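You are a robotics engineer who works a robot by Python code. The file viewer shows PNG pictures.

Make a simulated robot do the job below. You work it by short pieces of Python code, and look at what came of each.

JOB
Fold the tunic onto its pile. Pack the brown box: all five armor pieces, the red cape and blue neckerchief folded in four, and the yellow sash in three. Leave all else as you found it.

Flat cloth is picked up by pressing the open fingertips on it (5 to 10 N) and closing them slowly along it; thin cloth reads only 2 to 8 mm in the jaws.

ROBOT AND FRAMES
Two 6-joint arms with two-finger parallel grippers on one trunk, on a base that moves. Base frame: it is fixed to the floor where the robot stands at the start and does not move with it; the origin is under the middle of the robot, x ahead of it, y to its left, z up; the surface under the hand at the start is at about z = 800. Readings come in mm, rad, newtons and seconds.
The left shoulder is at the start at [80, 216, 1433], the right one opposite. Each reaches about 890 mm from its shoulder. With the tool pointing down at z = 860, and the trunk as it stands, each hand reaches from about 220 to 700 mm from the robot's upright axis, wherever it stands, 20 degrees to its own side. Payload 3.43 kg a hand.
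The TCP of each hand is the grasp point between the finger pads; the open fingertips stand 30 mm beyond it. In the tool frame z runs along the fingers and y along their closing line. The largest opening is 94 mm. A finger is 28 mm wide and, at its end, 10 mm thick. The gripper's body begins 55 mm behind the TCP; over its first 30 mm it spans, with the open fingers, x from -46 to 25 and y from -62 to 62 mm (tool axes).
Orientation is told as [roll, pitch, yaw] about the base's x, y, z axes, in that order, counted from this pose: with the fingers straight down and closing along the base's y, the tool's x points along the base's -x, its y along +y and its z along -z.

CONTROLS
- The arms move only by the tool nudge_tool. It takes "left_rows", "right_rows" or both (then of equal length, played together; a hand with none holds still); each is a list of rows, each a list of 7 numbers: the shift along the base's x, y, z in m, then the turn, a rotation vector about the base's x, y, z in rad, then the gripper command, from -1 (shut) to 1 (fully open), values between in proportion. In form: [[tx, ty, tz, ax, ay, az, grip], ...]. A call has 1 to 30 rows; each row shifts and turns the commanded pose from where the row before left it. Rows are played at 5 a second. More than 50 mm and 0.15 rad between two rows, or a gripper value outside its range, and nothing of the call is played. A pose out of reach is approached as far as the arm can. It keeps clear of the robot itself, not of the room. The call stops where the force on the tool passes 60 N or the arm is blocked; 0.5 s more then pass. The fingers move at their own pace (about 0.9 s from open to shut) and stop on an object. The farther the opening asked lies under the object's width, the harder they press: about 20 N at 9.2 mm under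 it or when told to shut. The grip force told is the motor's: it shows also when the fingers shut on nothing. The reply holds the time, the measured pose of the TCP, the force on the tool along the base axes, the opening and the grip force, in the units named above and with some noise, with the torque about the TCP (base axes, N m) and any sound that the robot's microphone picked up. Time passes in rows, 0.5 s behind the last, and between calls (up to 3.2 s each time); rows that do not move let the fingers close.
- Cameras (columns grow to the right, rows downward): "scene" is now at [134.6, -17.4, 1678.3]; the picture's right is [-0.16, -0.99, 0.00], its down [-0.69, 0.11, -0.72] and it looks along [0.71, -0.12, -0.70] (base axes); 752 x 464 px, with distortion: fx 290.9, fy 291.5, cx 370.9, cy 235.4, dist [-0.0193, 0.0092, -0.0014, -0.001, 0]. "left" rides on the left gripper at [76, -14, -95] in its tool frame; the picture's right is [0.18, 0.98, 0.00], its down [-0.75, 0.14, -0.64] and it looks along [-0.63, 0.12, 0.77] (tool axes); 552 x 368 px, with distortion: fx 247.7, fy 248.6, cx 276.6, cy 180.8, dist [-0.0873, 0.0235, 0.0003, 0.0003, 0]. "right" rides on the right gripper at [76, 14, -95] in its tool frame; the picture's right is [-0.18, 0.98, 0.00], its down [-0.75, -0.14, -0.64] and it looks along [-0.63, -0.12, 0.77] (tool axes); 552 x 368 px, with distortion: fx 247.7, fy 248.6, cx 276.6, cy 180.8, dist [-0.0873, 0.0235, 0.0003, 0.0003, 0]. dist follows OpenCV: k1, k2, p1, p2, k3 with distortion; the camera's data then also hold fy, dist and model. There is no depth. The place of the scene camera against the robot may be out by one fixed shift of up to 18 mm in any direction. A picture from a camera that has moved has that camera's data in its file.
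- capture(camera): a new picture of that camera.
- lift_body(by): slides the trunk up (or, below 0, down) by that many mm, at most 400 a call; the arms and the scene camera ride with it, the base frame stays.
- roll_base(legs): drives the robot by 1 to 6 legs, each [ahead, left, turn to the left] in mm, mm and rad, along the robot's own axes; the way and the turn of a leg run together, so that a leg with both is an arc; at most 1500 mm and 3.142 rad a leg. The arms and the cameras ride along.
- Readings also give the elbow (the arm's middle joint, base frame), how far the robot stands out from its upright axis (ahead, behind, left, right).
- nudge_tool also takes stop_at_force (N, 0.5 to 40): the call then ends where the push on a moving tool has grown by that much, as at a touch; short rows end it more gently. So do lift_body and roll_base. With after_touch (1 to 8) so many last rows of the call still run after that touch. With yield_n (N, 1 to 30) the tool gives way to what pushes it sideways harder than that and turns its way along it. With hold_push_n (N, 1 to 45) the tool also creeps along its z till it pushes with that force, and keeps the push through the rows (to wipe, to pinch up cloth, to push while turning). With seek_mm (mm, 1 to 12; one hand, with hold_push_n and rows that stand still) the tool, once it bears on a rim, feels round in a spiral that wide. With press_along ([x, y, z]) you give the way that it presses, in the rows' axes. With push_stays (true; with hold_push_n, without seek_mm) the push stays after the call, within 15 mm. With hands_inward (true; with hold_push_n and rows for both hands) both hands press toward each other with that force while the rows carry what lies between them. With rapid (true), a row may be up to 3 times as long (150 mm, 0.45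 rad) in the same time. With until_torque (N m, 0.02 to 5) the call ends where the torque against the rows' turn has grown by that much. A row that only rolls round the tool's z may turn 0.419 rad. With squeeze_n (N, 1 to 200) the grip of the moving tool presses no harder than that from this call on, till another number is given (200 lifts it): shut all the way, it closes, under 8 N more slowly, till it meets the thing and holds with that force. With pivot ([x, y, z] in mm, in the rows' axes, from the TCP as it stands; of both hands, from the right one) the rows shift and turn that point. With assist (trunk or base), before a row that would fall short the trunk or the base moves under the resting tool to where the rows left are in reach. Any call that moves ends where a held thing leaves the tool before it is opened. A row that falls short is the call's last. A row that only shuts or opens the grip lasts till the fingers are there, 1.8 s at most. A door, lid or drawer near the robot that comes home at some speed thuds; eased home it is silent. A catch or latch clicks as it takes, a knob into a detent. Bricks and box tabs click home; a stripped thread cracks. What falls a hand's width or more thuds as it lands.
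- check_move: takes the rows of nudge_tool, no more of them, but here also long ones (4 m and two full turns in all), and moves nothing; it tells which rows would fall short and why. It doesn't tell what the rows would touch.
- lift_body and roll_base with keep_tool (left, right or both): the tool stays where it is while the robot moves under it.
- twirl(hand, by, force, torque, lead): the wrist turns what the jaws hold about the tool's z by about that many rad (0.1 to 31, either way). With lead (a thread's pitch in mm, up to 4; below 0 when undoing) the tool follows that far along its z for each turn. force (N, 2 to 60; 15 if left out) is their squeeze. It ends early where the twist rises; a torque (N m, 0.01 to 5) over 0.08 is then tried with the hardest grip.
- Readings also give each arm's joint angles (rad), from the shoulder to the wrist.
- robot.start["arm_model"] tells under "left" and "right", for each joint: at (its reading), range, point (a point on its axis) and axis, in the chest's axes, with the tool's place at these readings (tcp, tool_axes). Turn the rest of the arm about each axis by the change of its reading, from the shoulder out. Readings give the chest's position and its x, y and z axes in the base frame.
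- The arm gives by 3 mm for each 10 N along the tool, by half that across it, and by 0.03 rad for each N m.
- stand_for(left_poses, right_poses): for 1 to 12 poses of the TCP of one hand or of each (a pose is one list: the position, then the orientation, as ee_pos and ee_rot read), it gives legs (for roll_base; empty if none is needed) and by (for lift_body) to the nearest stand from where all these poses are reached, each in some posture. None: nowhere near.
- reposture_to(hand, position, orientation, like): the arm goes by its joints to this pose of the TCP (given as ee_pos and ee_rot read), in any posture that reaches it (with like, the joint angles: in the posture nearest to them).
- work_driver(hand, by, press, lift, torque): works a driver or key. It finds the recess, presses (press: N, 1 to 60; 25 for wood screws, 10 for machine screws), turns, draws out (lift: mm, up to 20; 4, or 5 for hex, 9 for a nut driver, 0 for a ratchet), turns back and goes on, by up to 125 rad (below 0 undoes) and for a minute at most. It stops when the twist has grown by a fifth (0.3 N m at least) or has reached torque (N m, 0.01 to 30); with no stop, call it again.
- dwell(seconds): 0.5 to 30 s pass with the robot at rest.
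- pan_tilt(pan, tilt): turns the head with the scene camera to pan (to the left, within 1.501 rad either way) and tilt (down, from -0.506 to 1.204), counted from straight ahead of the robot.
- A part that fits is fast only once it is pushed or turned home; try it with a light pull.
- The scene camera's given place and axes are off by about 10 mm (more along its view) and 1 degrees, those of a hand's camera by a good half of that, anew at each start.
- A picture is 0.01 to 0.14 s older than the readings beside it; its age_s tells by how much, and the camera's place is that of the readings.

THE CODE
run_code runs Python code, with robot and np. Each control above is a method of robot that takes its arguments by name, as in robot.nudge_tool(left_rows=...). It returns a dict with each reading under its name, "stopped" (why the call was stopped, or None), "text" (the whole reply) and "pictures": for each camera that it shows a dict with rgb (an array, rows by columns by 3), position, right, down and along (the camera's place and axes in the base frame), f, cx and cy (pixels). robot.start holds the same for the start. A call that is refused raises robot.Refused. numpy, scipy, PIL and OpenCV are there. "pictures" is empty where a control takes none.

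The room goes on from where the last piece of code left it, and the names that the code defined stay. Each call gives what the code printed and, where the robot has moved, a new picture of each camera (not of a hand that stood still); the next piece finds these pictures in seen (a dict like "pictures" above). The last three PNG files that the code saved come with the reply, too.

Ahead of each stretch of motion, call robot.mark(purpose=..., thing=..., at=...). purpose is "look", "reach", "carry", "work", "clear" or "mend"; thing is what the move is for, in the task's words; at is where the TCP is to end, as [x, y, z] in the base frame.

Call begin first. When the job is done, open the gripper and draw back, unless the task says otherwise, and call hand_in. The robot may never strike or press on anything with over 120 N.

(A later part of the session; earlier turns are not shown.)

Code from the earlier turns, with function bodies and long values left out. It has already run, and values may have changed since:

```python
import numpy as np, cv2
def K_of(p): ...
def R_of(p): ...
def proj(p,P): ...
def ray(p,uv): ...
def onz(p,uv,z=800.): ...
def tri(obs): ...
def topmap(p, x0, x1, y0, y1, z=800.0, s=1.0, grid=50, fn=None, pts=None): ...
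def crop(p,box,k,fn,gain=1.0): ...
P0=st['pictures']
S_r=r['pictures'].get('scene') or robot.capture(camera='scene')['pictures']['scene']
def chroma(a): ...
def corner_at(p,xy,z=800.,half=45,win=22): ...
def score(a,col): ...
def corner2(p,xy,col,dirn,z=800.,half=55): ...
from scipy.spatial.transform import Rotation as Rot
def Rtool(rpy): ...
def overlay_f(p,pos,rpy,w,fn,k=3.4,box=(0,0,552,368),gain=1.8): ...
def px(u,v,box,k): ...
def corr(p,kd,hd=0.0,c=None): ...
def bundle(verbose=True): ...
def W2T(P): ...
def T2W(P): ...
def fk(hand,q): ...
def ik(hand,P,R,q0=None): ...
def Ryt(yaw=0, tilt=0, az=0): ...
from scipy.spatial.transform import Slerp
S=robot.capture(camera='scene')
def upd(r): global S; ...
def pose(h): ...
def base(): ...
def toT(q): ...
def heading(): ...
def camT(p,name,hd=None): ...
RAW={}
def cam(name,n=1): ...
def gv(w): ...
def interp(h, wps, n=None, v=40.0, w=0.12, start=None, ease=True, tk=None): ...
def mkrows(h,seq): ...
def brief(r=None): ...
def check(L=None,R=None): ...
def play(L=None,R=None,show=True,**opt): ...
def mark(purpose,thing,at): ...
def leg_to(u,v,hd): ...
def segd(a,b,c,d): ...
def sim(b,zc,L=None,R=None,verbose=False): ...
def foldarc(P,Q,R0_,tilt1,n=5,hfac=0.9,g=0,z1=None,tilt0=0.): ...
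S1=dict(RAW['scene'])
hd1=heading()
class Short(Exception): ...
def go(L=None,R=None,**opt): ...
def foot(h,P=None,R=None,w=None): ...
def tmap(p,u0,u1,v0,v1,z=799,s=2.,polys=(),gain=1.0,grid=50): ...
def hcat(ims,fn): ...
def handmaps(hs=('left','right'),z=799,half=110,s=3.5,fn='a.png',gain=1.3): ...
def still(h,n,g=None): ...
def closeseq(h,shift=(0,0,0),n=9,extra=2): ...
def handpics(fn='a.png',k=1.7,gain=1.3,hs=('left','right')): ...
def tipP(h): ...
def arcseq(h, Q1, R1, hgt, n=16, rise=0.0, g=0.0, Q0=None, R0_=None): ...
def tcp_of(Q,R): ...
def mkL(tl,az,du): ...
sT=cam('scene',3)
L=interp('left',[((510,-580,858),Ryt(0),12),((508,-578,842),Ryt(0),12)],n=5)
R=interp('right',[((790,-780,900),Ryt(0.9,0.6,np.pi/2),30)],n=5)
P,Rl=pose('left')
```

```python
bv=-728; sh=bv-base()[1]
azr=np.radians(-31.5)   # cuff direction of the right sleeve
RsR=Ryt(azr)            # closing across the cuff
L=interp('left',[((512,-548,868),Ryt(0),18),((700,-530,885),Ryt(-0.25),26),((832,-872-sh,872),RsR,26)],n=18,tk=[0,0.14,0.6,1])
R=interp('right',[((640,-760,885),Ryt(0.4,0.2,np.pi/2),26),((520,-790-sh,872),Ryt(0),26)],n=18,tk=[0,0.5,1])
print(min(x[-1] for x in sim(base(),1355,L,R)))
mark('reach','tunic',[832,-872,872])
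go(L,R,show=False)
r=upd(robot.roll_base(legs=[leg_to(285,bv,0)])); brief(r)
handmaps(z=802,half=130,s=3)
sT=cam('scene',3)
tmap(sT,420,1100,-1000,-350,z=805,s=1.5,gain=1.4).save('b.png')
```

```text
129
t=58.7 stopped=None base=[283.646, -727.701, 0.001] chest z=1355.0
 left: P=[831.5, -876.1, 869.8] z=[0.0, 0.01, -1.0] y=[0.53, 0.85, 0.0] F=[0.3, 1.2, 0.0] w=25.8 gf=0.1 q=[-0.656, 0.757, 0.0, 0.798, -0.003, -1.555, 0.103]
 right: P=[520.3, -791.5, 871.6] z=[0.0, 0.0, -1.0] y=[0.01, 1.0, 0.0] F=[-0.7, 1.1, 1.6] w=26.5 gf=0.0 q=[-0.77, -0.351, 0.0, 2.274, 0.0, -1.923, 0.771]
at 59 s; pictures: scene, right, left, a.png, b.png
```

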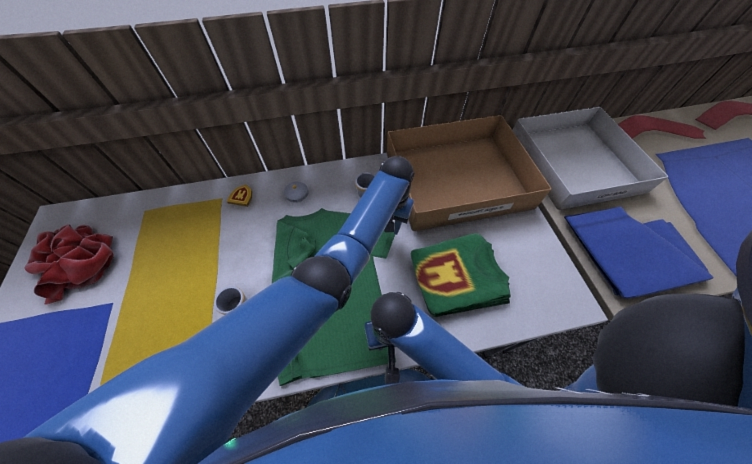

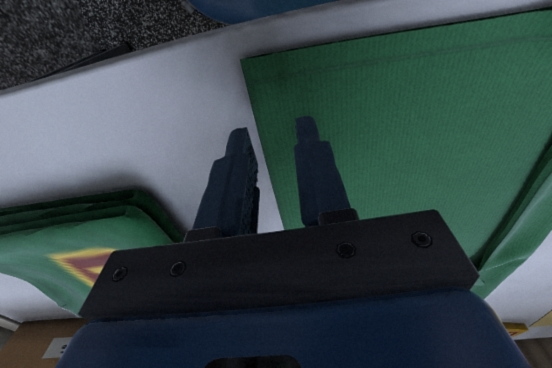

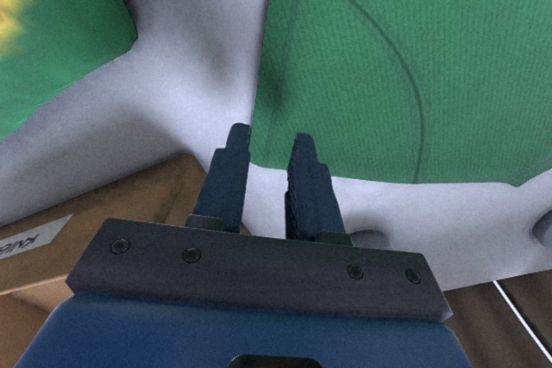

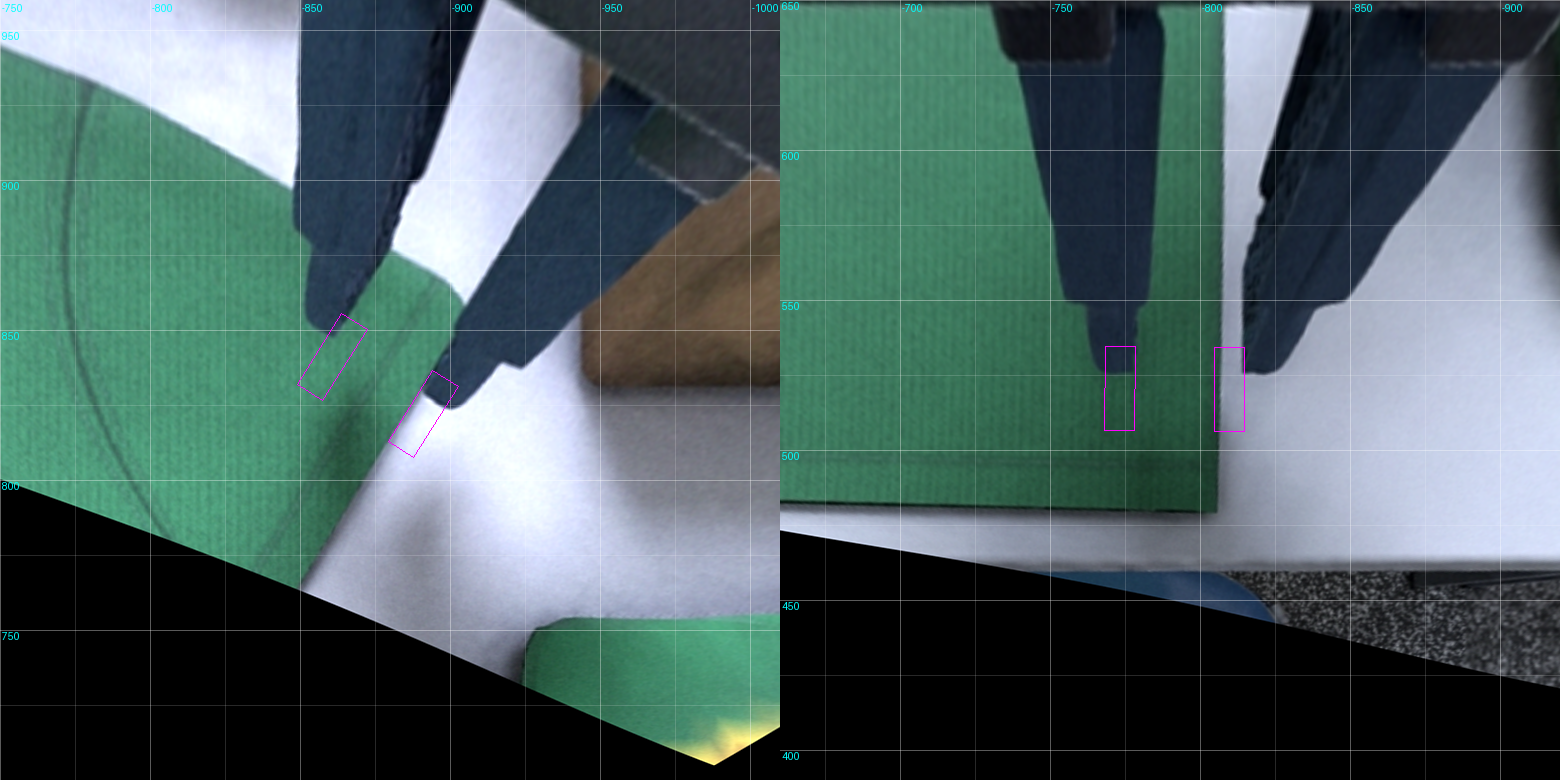

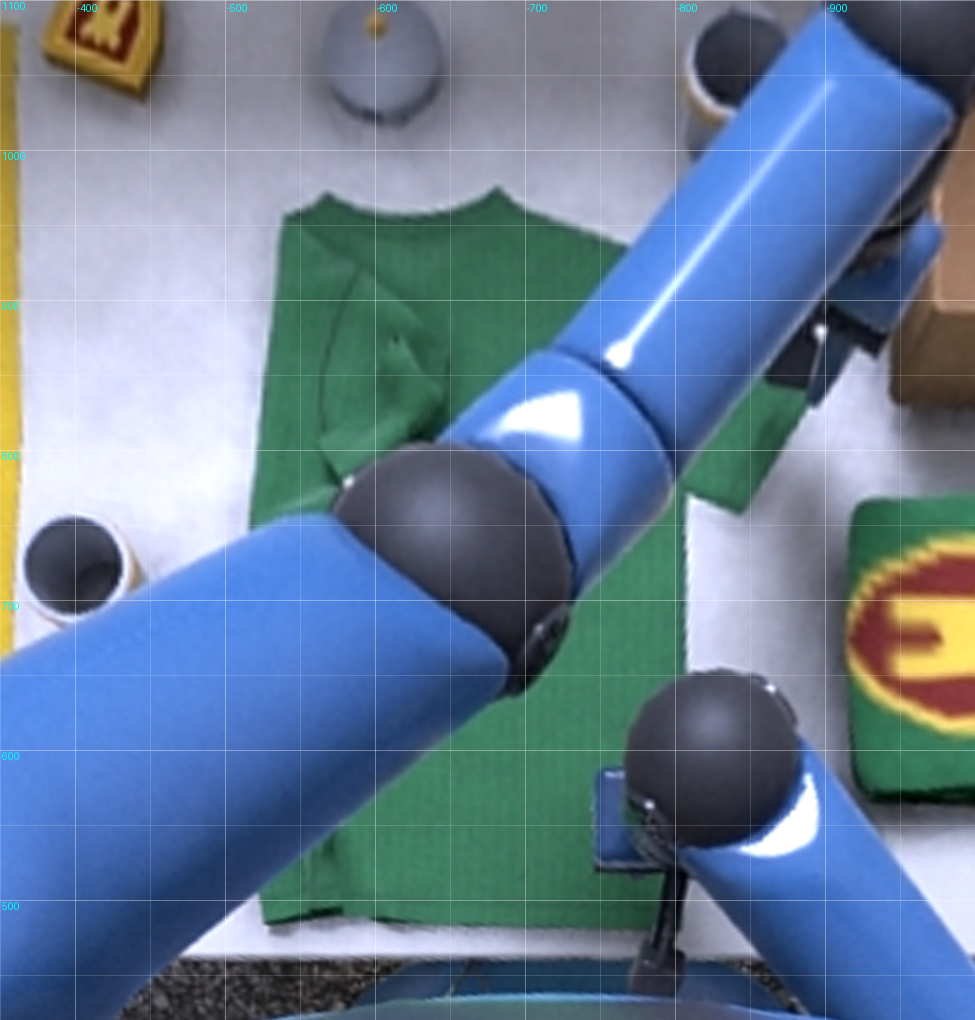

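```python
def pinch(tg,F=7,nclose=6,zt=836,npress=4):
    # tg: hand -> (xy,R,width,shift)
    A={h:interp(h,[(np.r_[t[0],zt+6],t[1],t[2]),(np.r_[t[0],zt],t[1],t[2])],v=30) for h,t in tg.items()}
    n=max(len(a) for a in A.values())
    A={h:interp(h,[(np.r_[t[0],zt+6],t[1],t[2]),(np.r_[t[0],zt],t[1],t[2])],n=n) for h,t in tg.items()}
    r=go(A.get('left'),A.get('right'),show=False)
    if r['stopped']: brief(r); return r
    A={h:still(h,npress) for h in tg}; r=play(A.get('left'),A.get('right'),hold_push_n=F,show=False)
    print('pressed',{h:(round(pose(h)[0][2],1),S[h+'_contact_force'][2]) for h in tg})
    A={h:closeseq(h,np.r_[t[3],0],n=nclose,extra=3) for h,t in tg.items()}
    return play(A.get('left'),A.get('right'),hold_push_n=F)
RsR=Ryt(np.radians(-30)); nin=np.array([0.502,0.865])
cs=np.array([813.,-879.])+21*nin
tg={'left':(cs,RsR,26,10*nin),'right':((499,-785),Ryt(0),26,(0,10))}
RendL=Ryt(0,0.9,-np.pi/2)
La=arcseq('left',(826,-628,836),RendL,80,n=16,Q0=np.r_[cs+10*nin,810],R0_=RsR)
Ra=arcseq('right',(499,-701,821),Ryt(0),26,n=16,Q0=(499,-775,810),R0_=Ryt(0))
print(check(La,Ra))
mark('reach','tunic',np.r_[cs,832])
pinch(tg)
handpics()
```

```text
every row is in reach
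pressed {'left': (np.float64(832.5), 6.0), 'right': (np.float64(832.3), 9.1)}
t=63.0 stopped=None base=[283.634, -727.501, 0.001] chest z=1355.0
 left: P=[828.5, -851.8, 832.7] z=[0.0, -0.01, -1.0] y=[0.5, 0.87, -0.0] F=[-1.0, -0.5, 6.4] w=4.4 gf=18.1 q=[-0.625, 0.702, 0.0, 0.78, 0.003, -1.475, 0.106]
 right: P=[498.6, -773.7, 832.4] z=[0.0, -0.0, -1.0] y=[-0.0, 1.0, -0.0] F=[0.2, -0.7, 6.9] w=5.4 gf=4.3 q=[-0.895, -0.377, 0.0, 2.168, -0.005, -1.791, 0.888]
 left joints allow a turn about the tool's z of: [2.967, -2.793] | right joints allow a turn about the tool's z of: [2.094, -3.84]
at 63 s; pictures: scene, right, left, a.png
```

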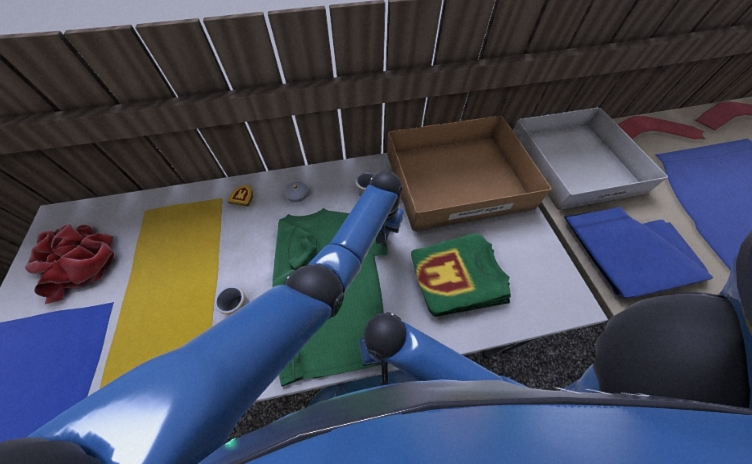

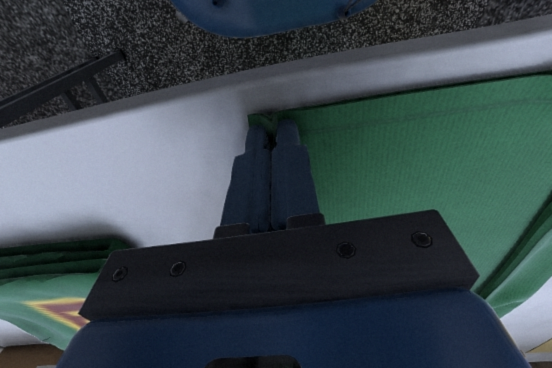

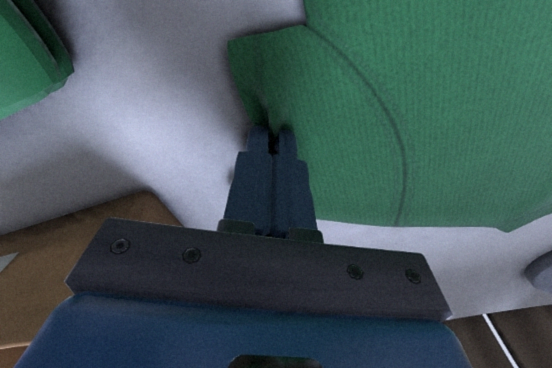

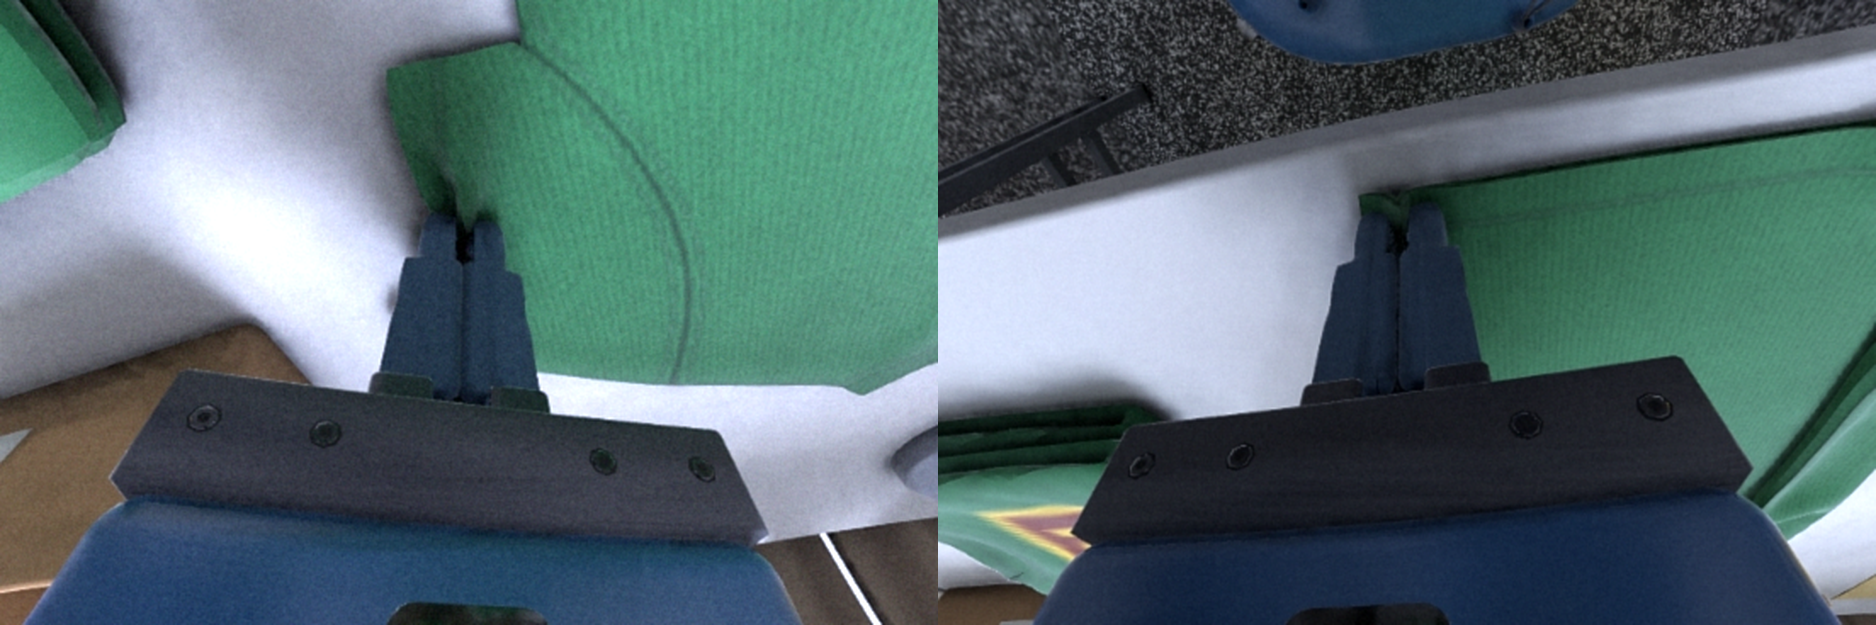

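```python
La=arcseq('left',(828,-630,836),RendL,78,n=16)
Ra=arcseq('right',(499,-699,822),Ryt(0),26,n=16)
mark('work','tunic',La[-1][0])
go(La,Ra)
sT=cam('scene',3)
tmap(sT,420,1100,-1000,-350,z=805,s=1.5,gain=1.4).save('b.png')
handpics()
```

```text
t=67.4 stopped=None base=[283.634, -727.501, 0.001] chest z=1355.0
 left: P=[827.9, -613.0, 846.0] z=[-0.01, -0.78, -0.62] y=[0.0, 0.62, -0.78] F=[-1.8, 2.9, 1.1] w=3.7 gf=17.2 q=[0.129, 0.337, 0.0, 1.187, 0.892, -1.648, -0.117]
 right: P=[499.2, -698.8, 842.6] z=[-0.0, 0.0, -1.0] y=[0.0, 1.0, 0.0] F=[-0.2, -0.7, 2.6] w=5.4 gf=4.6 q=[-1.058, -0.197, 0.0, 2.058, 0.003, -1.859, 1.058]
 left joints allow a turn about the tool's z of: [2.793, -2.967] | right joints allow a turn about the tool's z of: [1.92, -4.014]
at 69 s; pictures: scene, right, left, b.png, a.png
```

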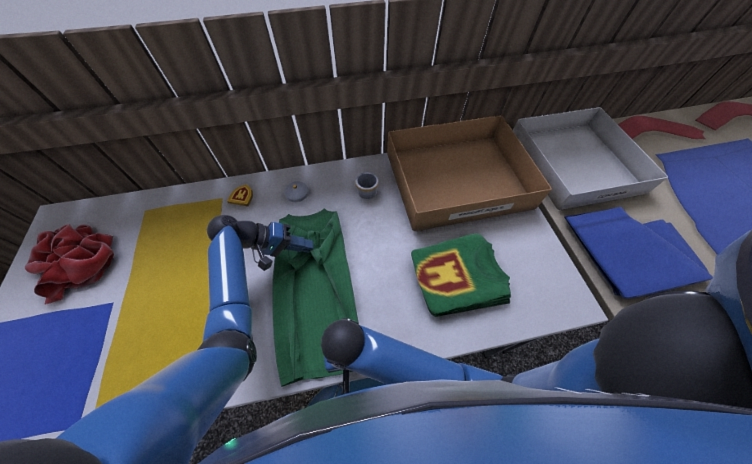

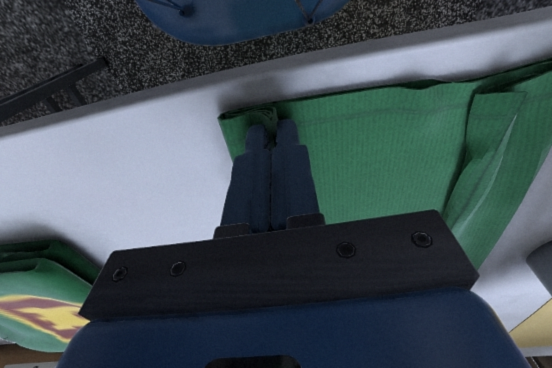

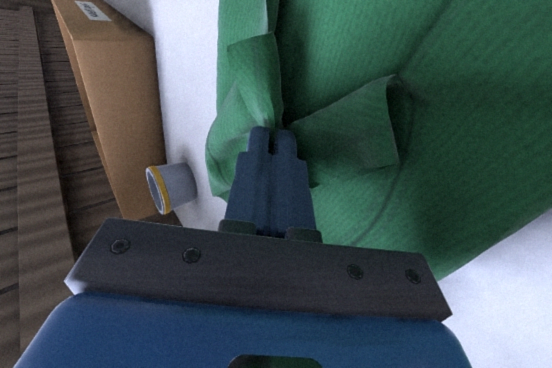

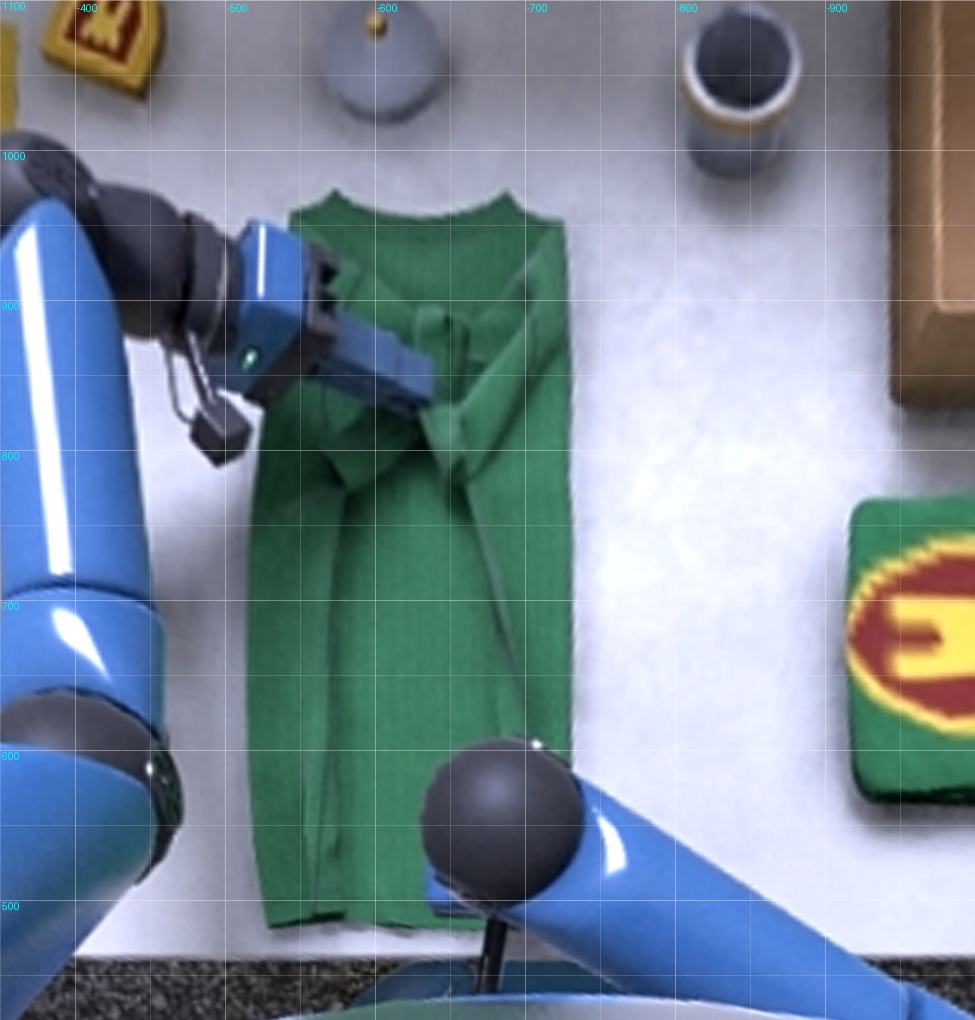

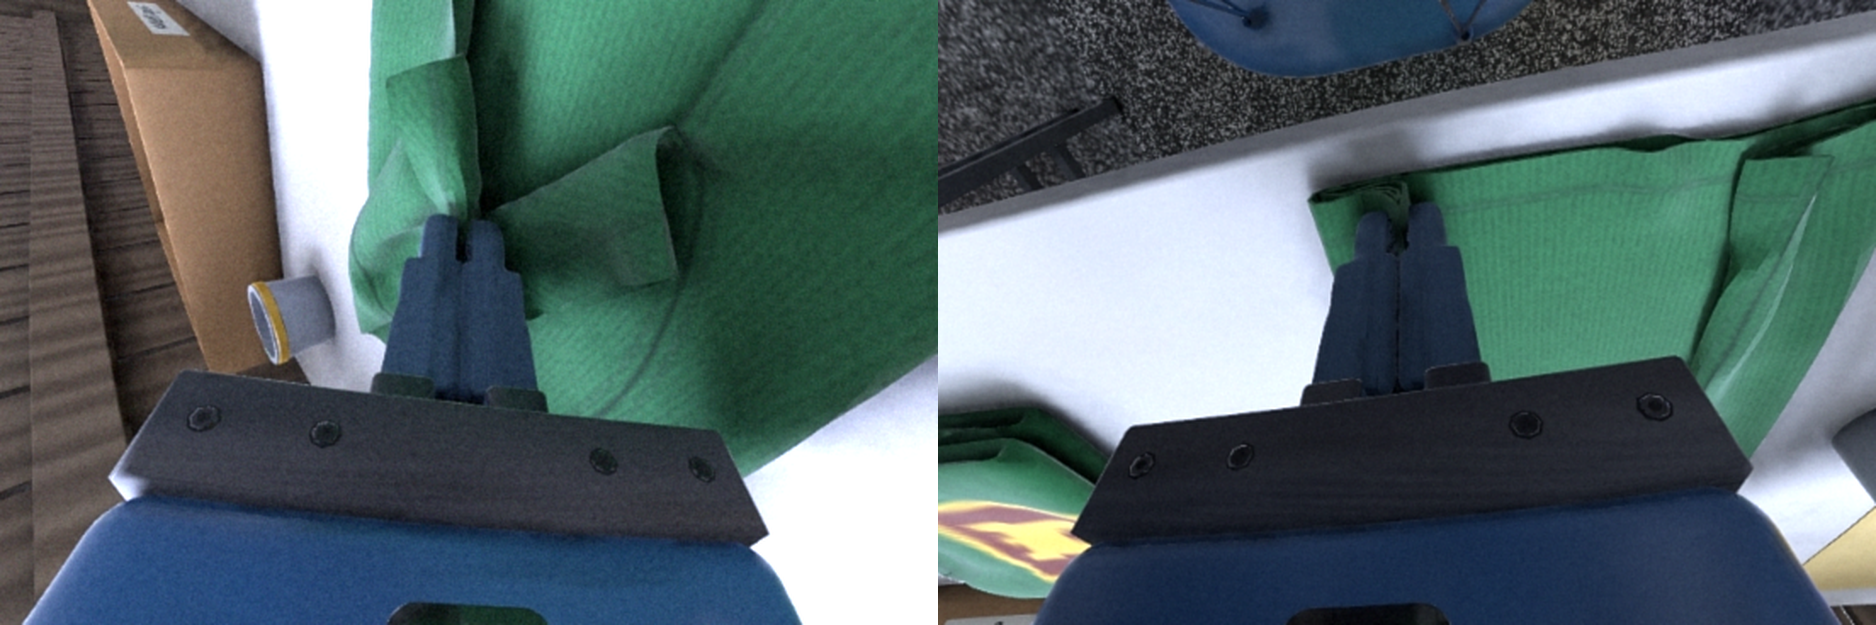

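```python
Pl,Rl=pose('left'); Pr,Rr_=pose('right')
L=[(Pl+o,Rl,g) for o,g in [((0,6,1),0),((1,15,2),0),((2,22,2),0),((2,23,2),10),((2,25,2),18),((2,30,3),18),((2,40,5),18),((2,54,9),18),((2,70,16),18),((2,86,26),18),((2,100,38),18),((2,108,46),18)]]
Q=tipP('right'); R=[]
for i,(o,g) in enumerate([((0,2,0),0),((0,4,0),0),((0,6,1),0),((0,7,1),12),((0,10,1),22),((0,15,2),22),((0,22,2),22),((0,31,3),22),((1,41,5),22),((2,50,10),22),((5,54,22),22),((10,52,34),22)]):
    Rx=Ryt(0,0.22*min(1,(i+1)/9),np.pi/2); R.append((tcp_of(Q+o,Rx),Rx,g))
mark('clear','tunic',L[-1][0])
go(L,R)
sT=cam('scene',3)
tmap(sT,420,1100,-1000,-350,z=805,s=1.5,gain=1.4).save('b.png')
handpics()
```

```text
t=71.5 stopped=None base=[283.634, -727.501, 0.001] chest z=1355.0
 left: P=[830.0, -504.0, 892.3] z=[-0.01, -0.78, -0.62] y=[0.0, 0.62, -0.78] F=[-0.4, 3.4, -2.1] w=17.7 gf=0.1 q=[0.349, 0.41, 0.0, 1.22, 0.883, -1.883, -0.173]
 right: P=[509.4, -651.5, 876.2] z=[0.0, 0.22, -0.98] y=[0.0, 0.98, 0.22] F=[2.0, 0.0, -0.1] w=22.4 gf=0.0 q=[-1.035, -0.159, 0.0, 2.114, 0.113, -1.765, 1.066]
 left joints allow a turn about the tool's z of: [2.793, -3.142] | right joints allow a turn about the tool's z of: [1.92, -4.014]
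at 71 s; pictures: scene, right, left, b.png, a.png
```

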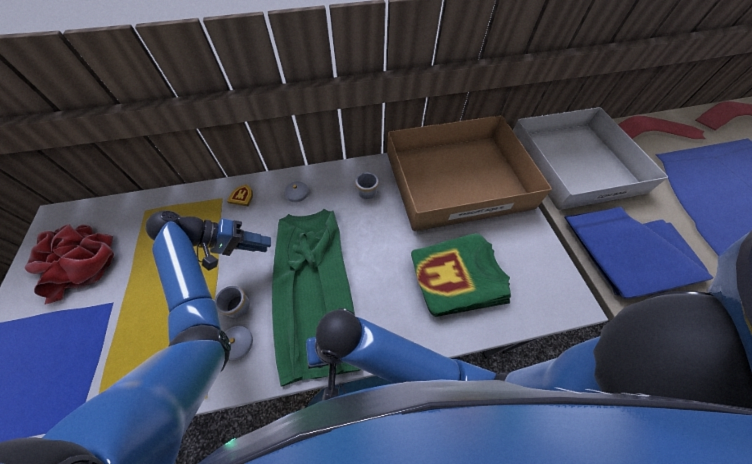

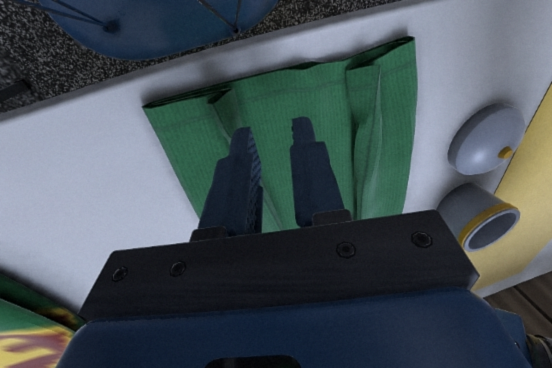

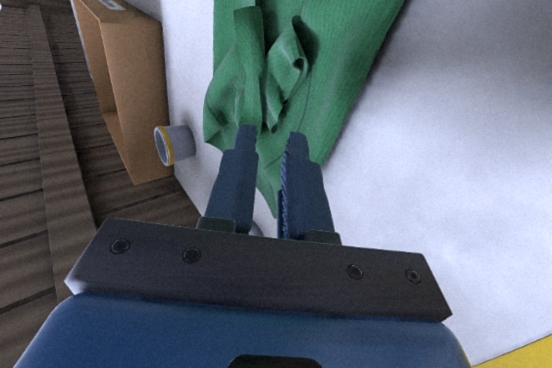

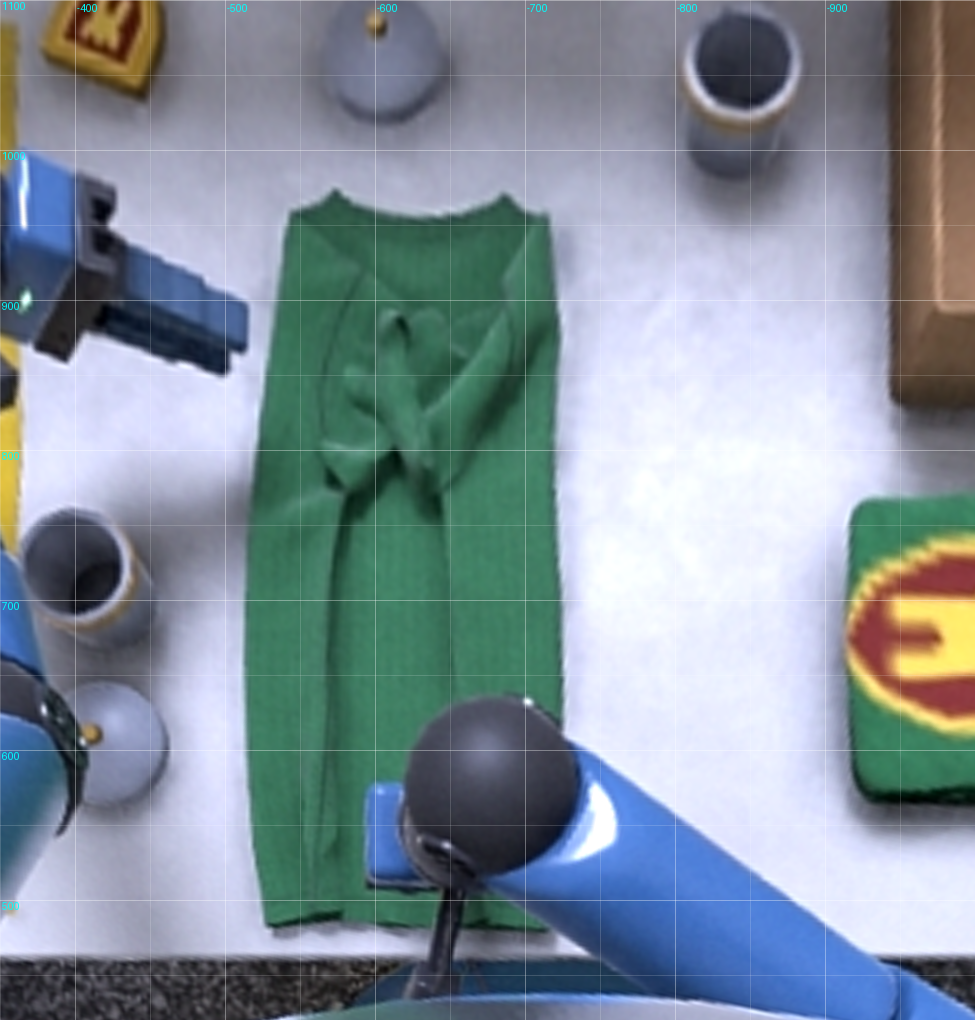

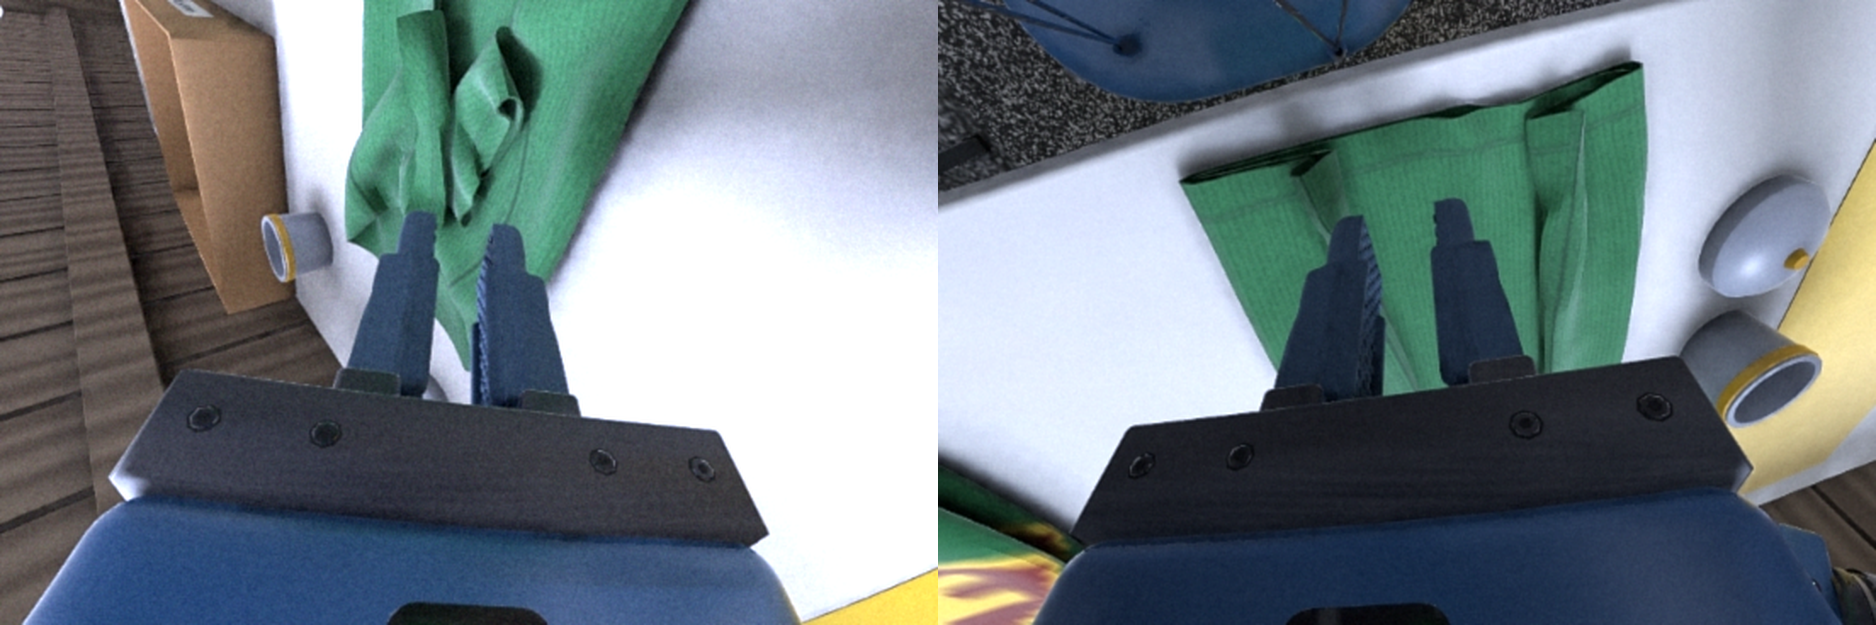

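```python
S2=dict(RAW['scene']); hd2=heading(); s2T=camT(S2,'scene',hd2)
srT=camT(S_r,'scene',0.0); s0T=camT(P0['scene'],'scene',0.0); s1T=camT(S1,'scene',hd1)
ims=[]
for z in (820,830,840):
    ims.append(tmap(s2T,520,820,-1220,-880,z=z,s=1.8,gain=1.3))
hcat(ims,'a.png')
# height of the pile top: where the crest matches best between views
def gray(p,z,box): return topmap(p,*box,z=z,s=1,grid=0).astype(np.float32)
for box in ((600,750,-1070,-950),):
    for pa,pb,nm in ((s2T,srT,'s2-sr'),(s2T,s0T,'s2-s0')):
        sc=[]
        for z in range(810,860,3):
            a=score(gray(pa,z,box),'r');b=score(gray(pb,z,box),'r'); sc.append((np.corrcoef(a.ravel(),b.ravel())[0,1],z))
        print(nm,max(sc))
crop(S2,(380,100,560,330),5,'b.png',1.4)
```

```text
s2-sr (np.float64(0.9869061958091814), 834)
s2-s0 (np.float64(0.9947454242770063), 834)
at 71 s; pictures: a.png, b.png
```

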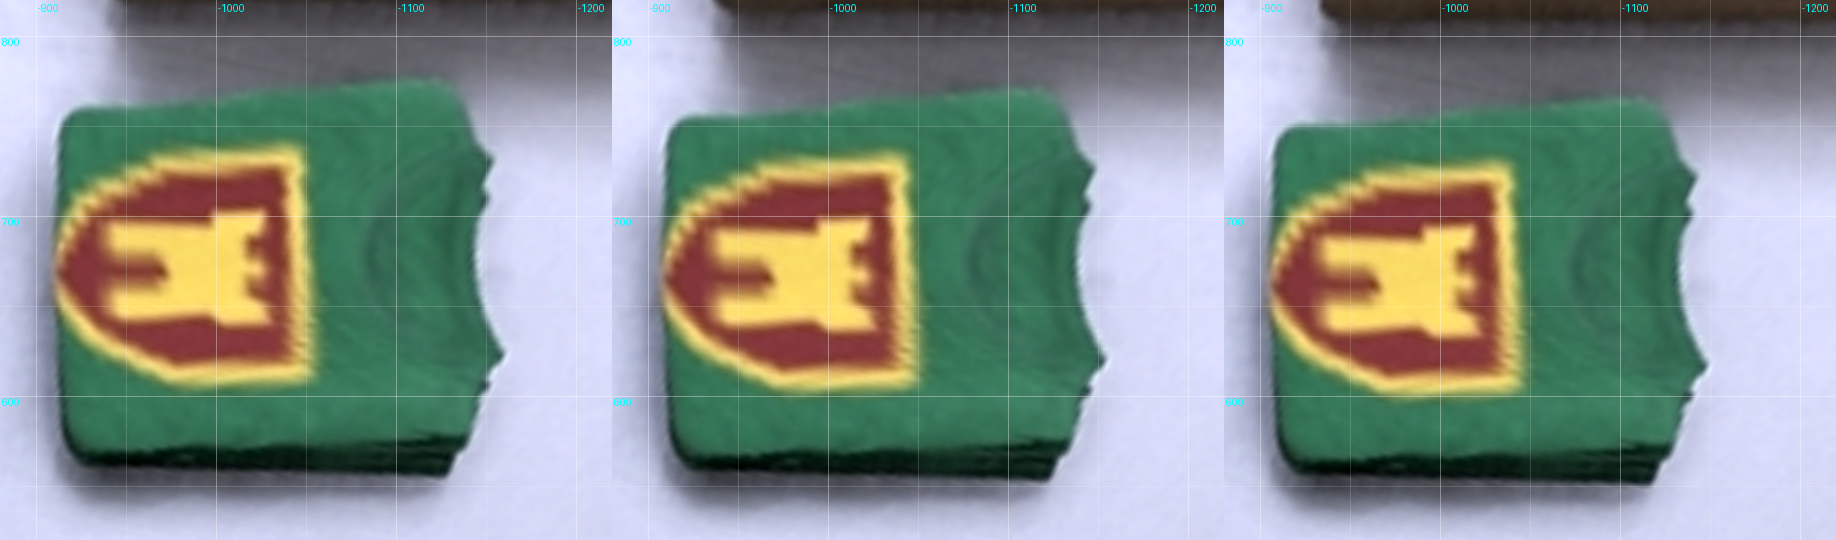

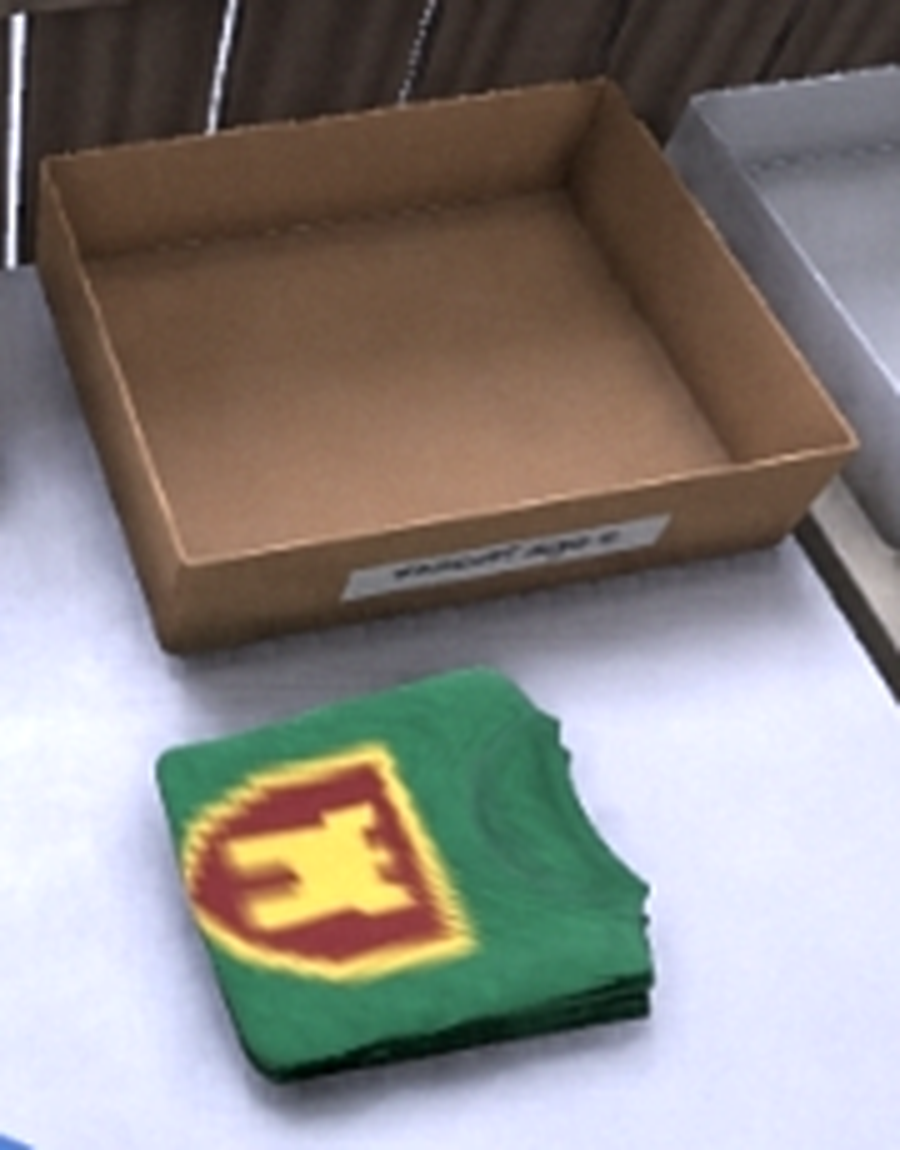

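```python
b=(290,-628,0); d=np.array([b[0]-base()[0],b[1]-base()[1],0])
RL=Ryt(-np.pi/2); RR=Ryt(np.pi/2)
L=interp('left',[(np.array([890,-590,892]),Ryt(-0.8,0.4,-np.pi/2),26),(np.array([932,-559,872])-d,RL,28)],n=18,tk=[0,.5,1])
R=interp('right',[((690,-770,885),Ryt(0.7,0.1,0),28),(np.array([932,-700,872])-d,RR,28)],n=18,tk=[0,.48,1])
print(min(x[-1] for x in sim(base(),1355,L,R)))
mark('reach','tunic',[932,-700,872])
go(L,R,show=False)
r=upd(robot.roll_base(legs=[leg_to(*b)])); brief(r)
handmaps(z=805,half=110,s=3.5)
```

```text
141
t=77.2 stopped=None base=[288.011, -625.255, -0.006] chest z=1355.0
 left: P=[933.5, -556.7, 871.5] z=[0.0, -0.0, -1.0] y=[1.0, 0.0, 0.0] F=[0.4, 2.6, -1.7] w=27.5 gf=0.1 q=[-0.253, 0.707, 0.0, 0.897, 0.0, -1.604, -1.311]
 right: P=[932.6, -696.5, 871.1] z=[0.0, -0.0, -1.0] y=[-1.0, -0.0, -0.0] F=[1.5, -0.2, 2.9] w=28.6 gf=0.1 q=[-0.255, 0.703, 0.0, 0.902, -0.002, -1.602, -1.323]
at 77 s; pictures: scene, right, left, a.png
```

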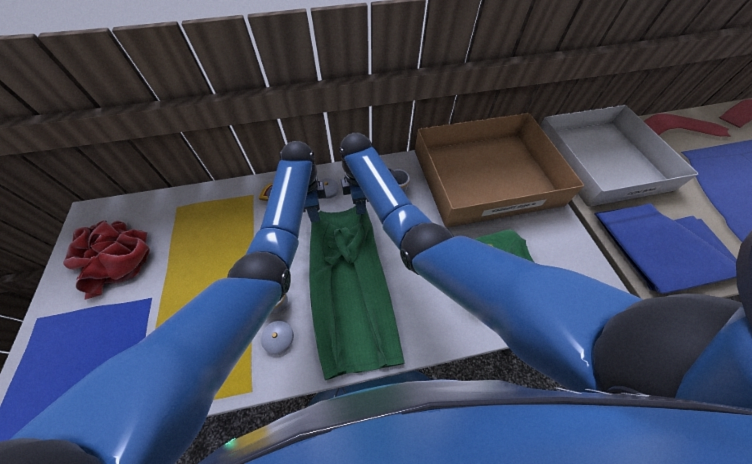

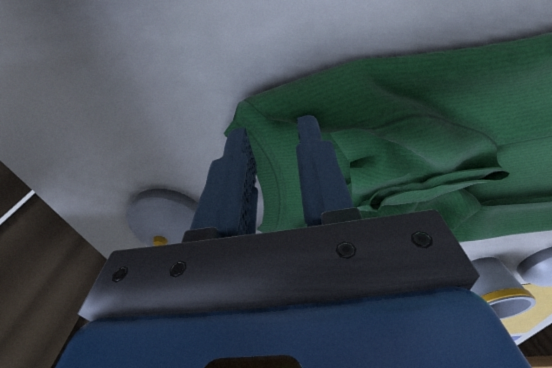

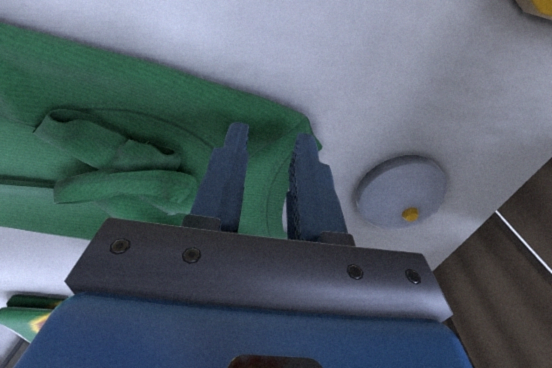

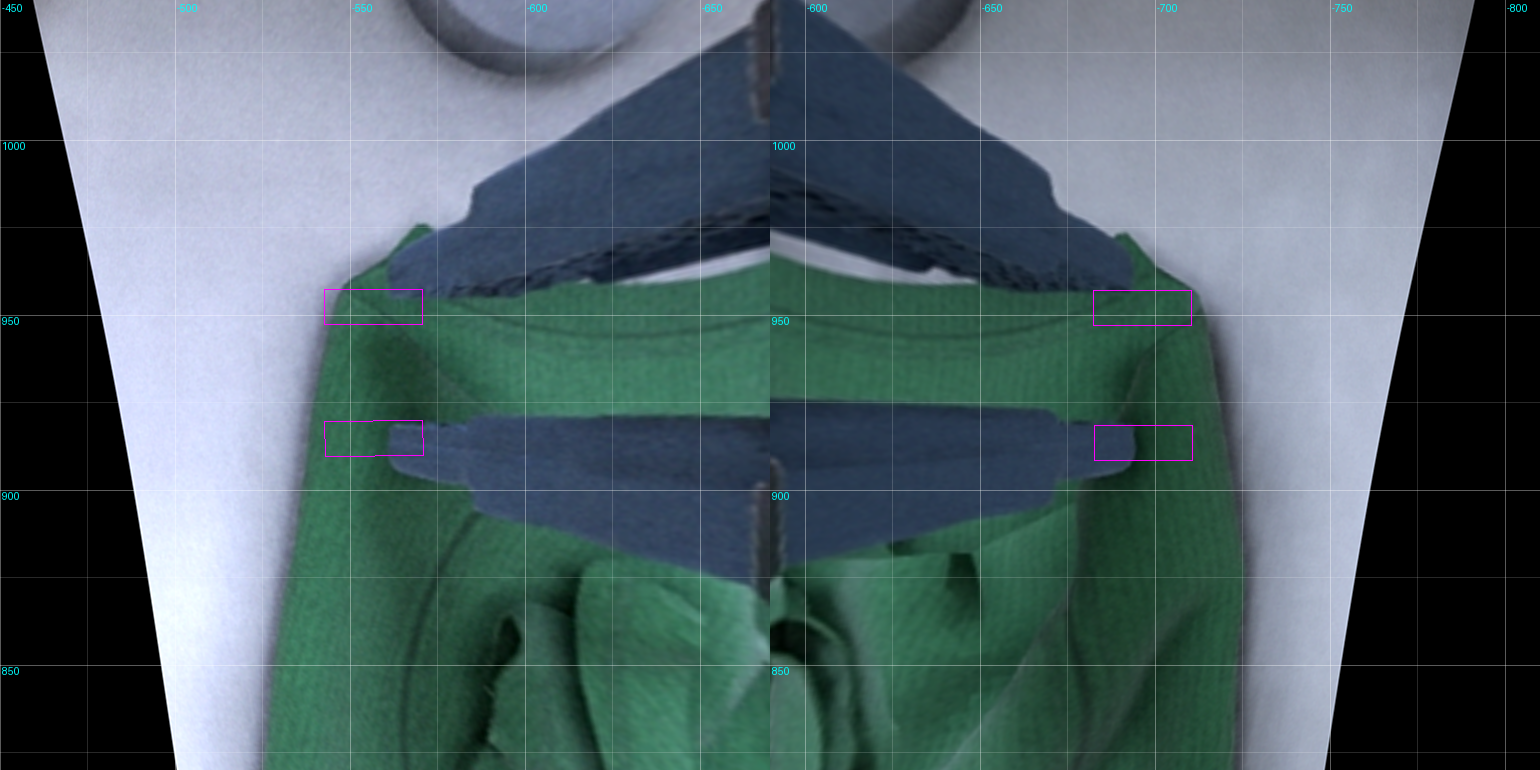

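```python
mark('reach','tunic',[934,-699,835])
pinch({'left':((935,-559),RL,28,(-9,0)),'right':((934,-699),RR,28,(-9,0))},zt=839,npress=5)
handpics()
```

```text
pressed {'left': (np.float64(834.6), 5.9), 'right': (np.float64(835.5), 2.0)}
t=82.0 stopped=None base=[287.941, -625.76, -0.008] chest z=1355.0
 left: P=[927.3, -560.5, 834.2] z=[0.0, 0.01, -1.0] y=[1.0, 0.0, 0.0] F=[4.2, 1.8, 7.4] w=6.8 gf=4.3 q=[-0.262, 0.714, 0.0, 0.764, -0.005, -1.477, -1.302]
 right: P=[924.8, -700.0, 834.8] z=[0.01, -0.0, -1.0] y=[-1.0, -0.0, -0.01] F=[3.8, 2.4, 6.8] w=2.0 gf=19.9 q=[-0.253, 0.691, 0.0, 0.806, -0.003, -1.492, -1.325]
 left joints allow a turn about the tool's z of: [1.571, -4.189] | right joints allow a turn about the tool's z of: [4.189, -1.571]
at 82 s; pictures: scene, right, left, a.png
```

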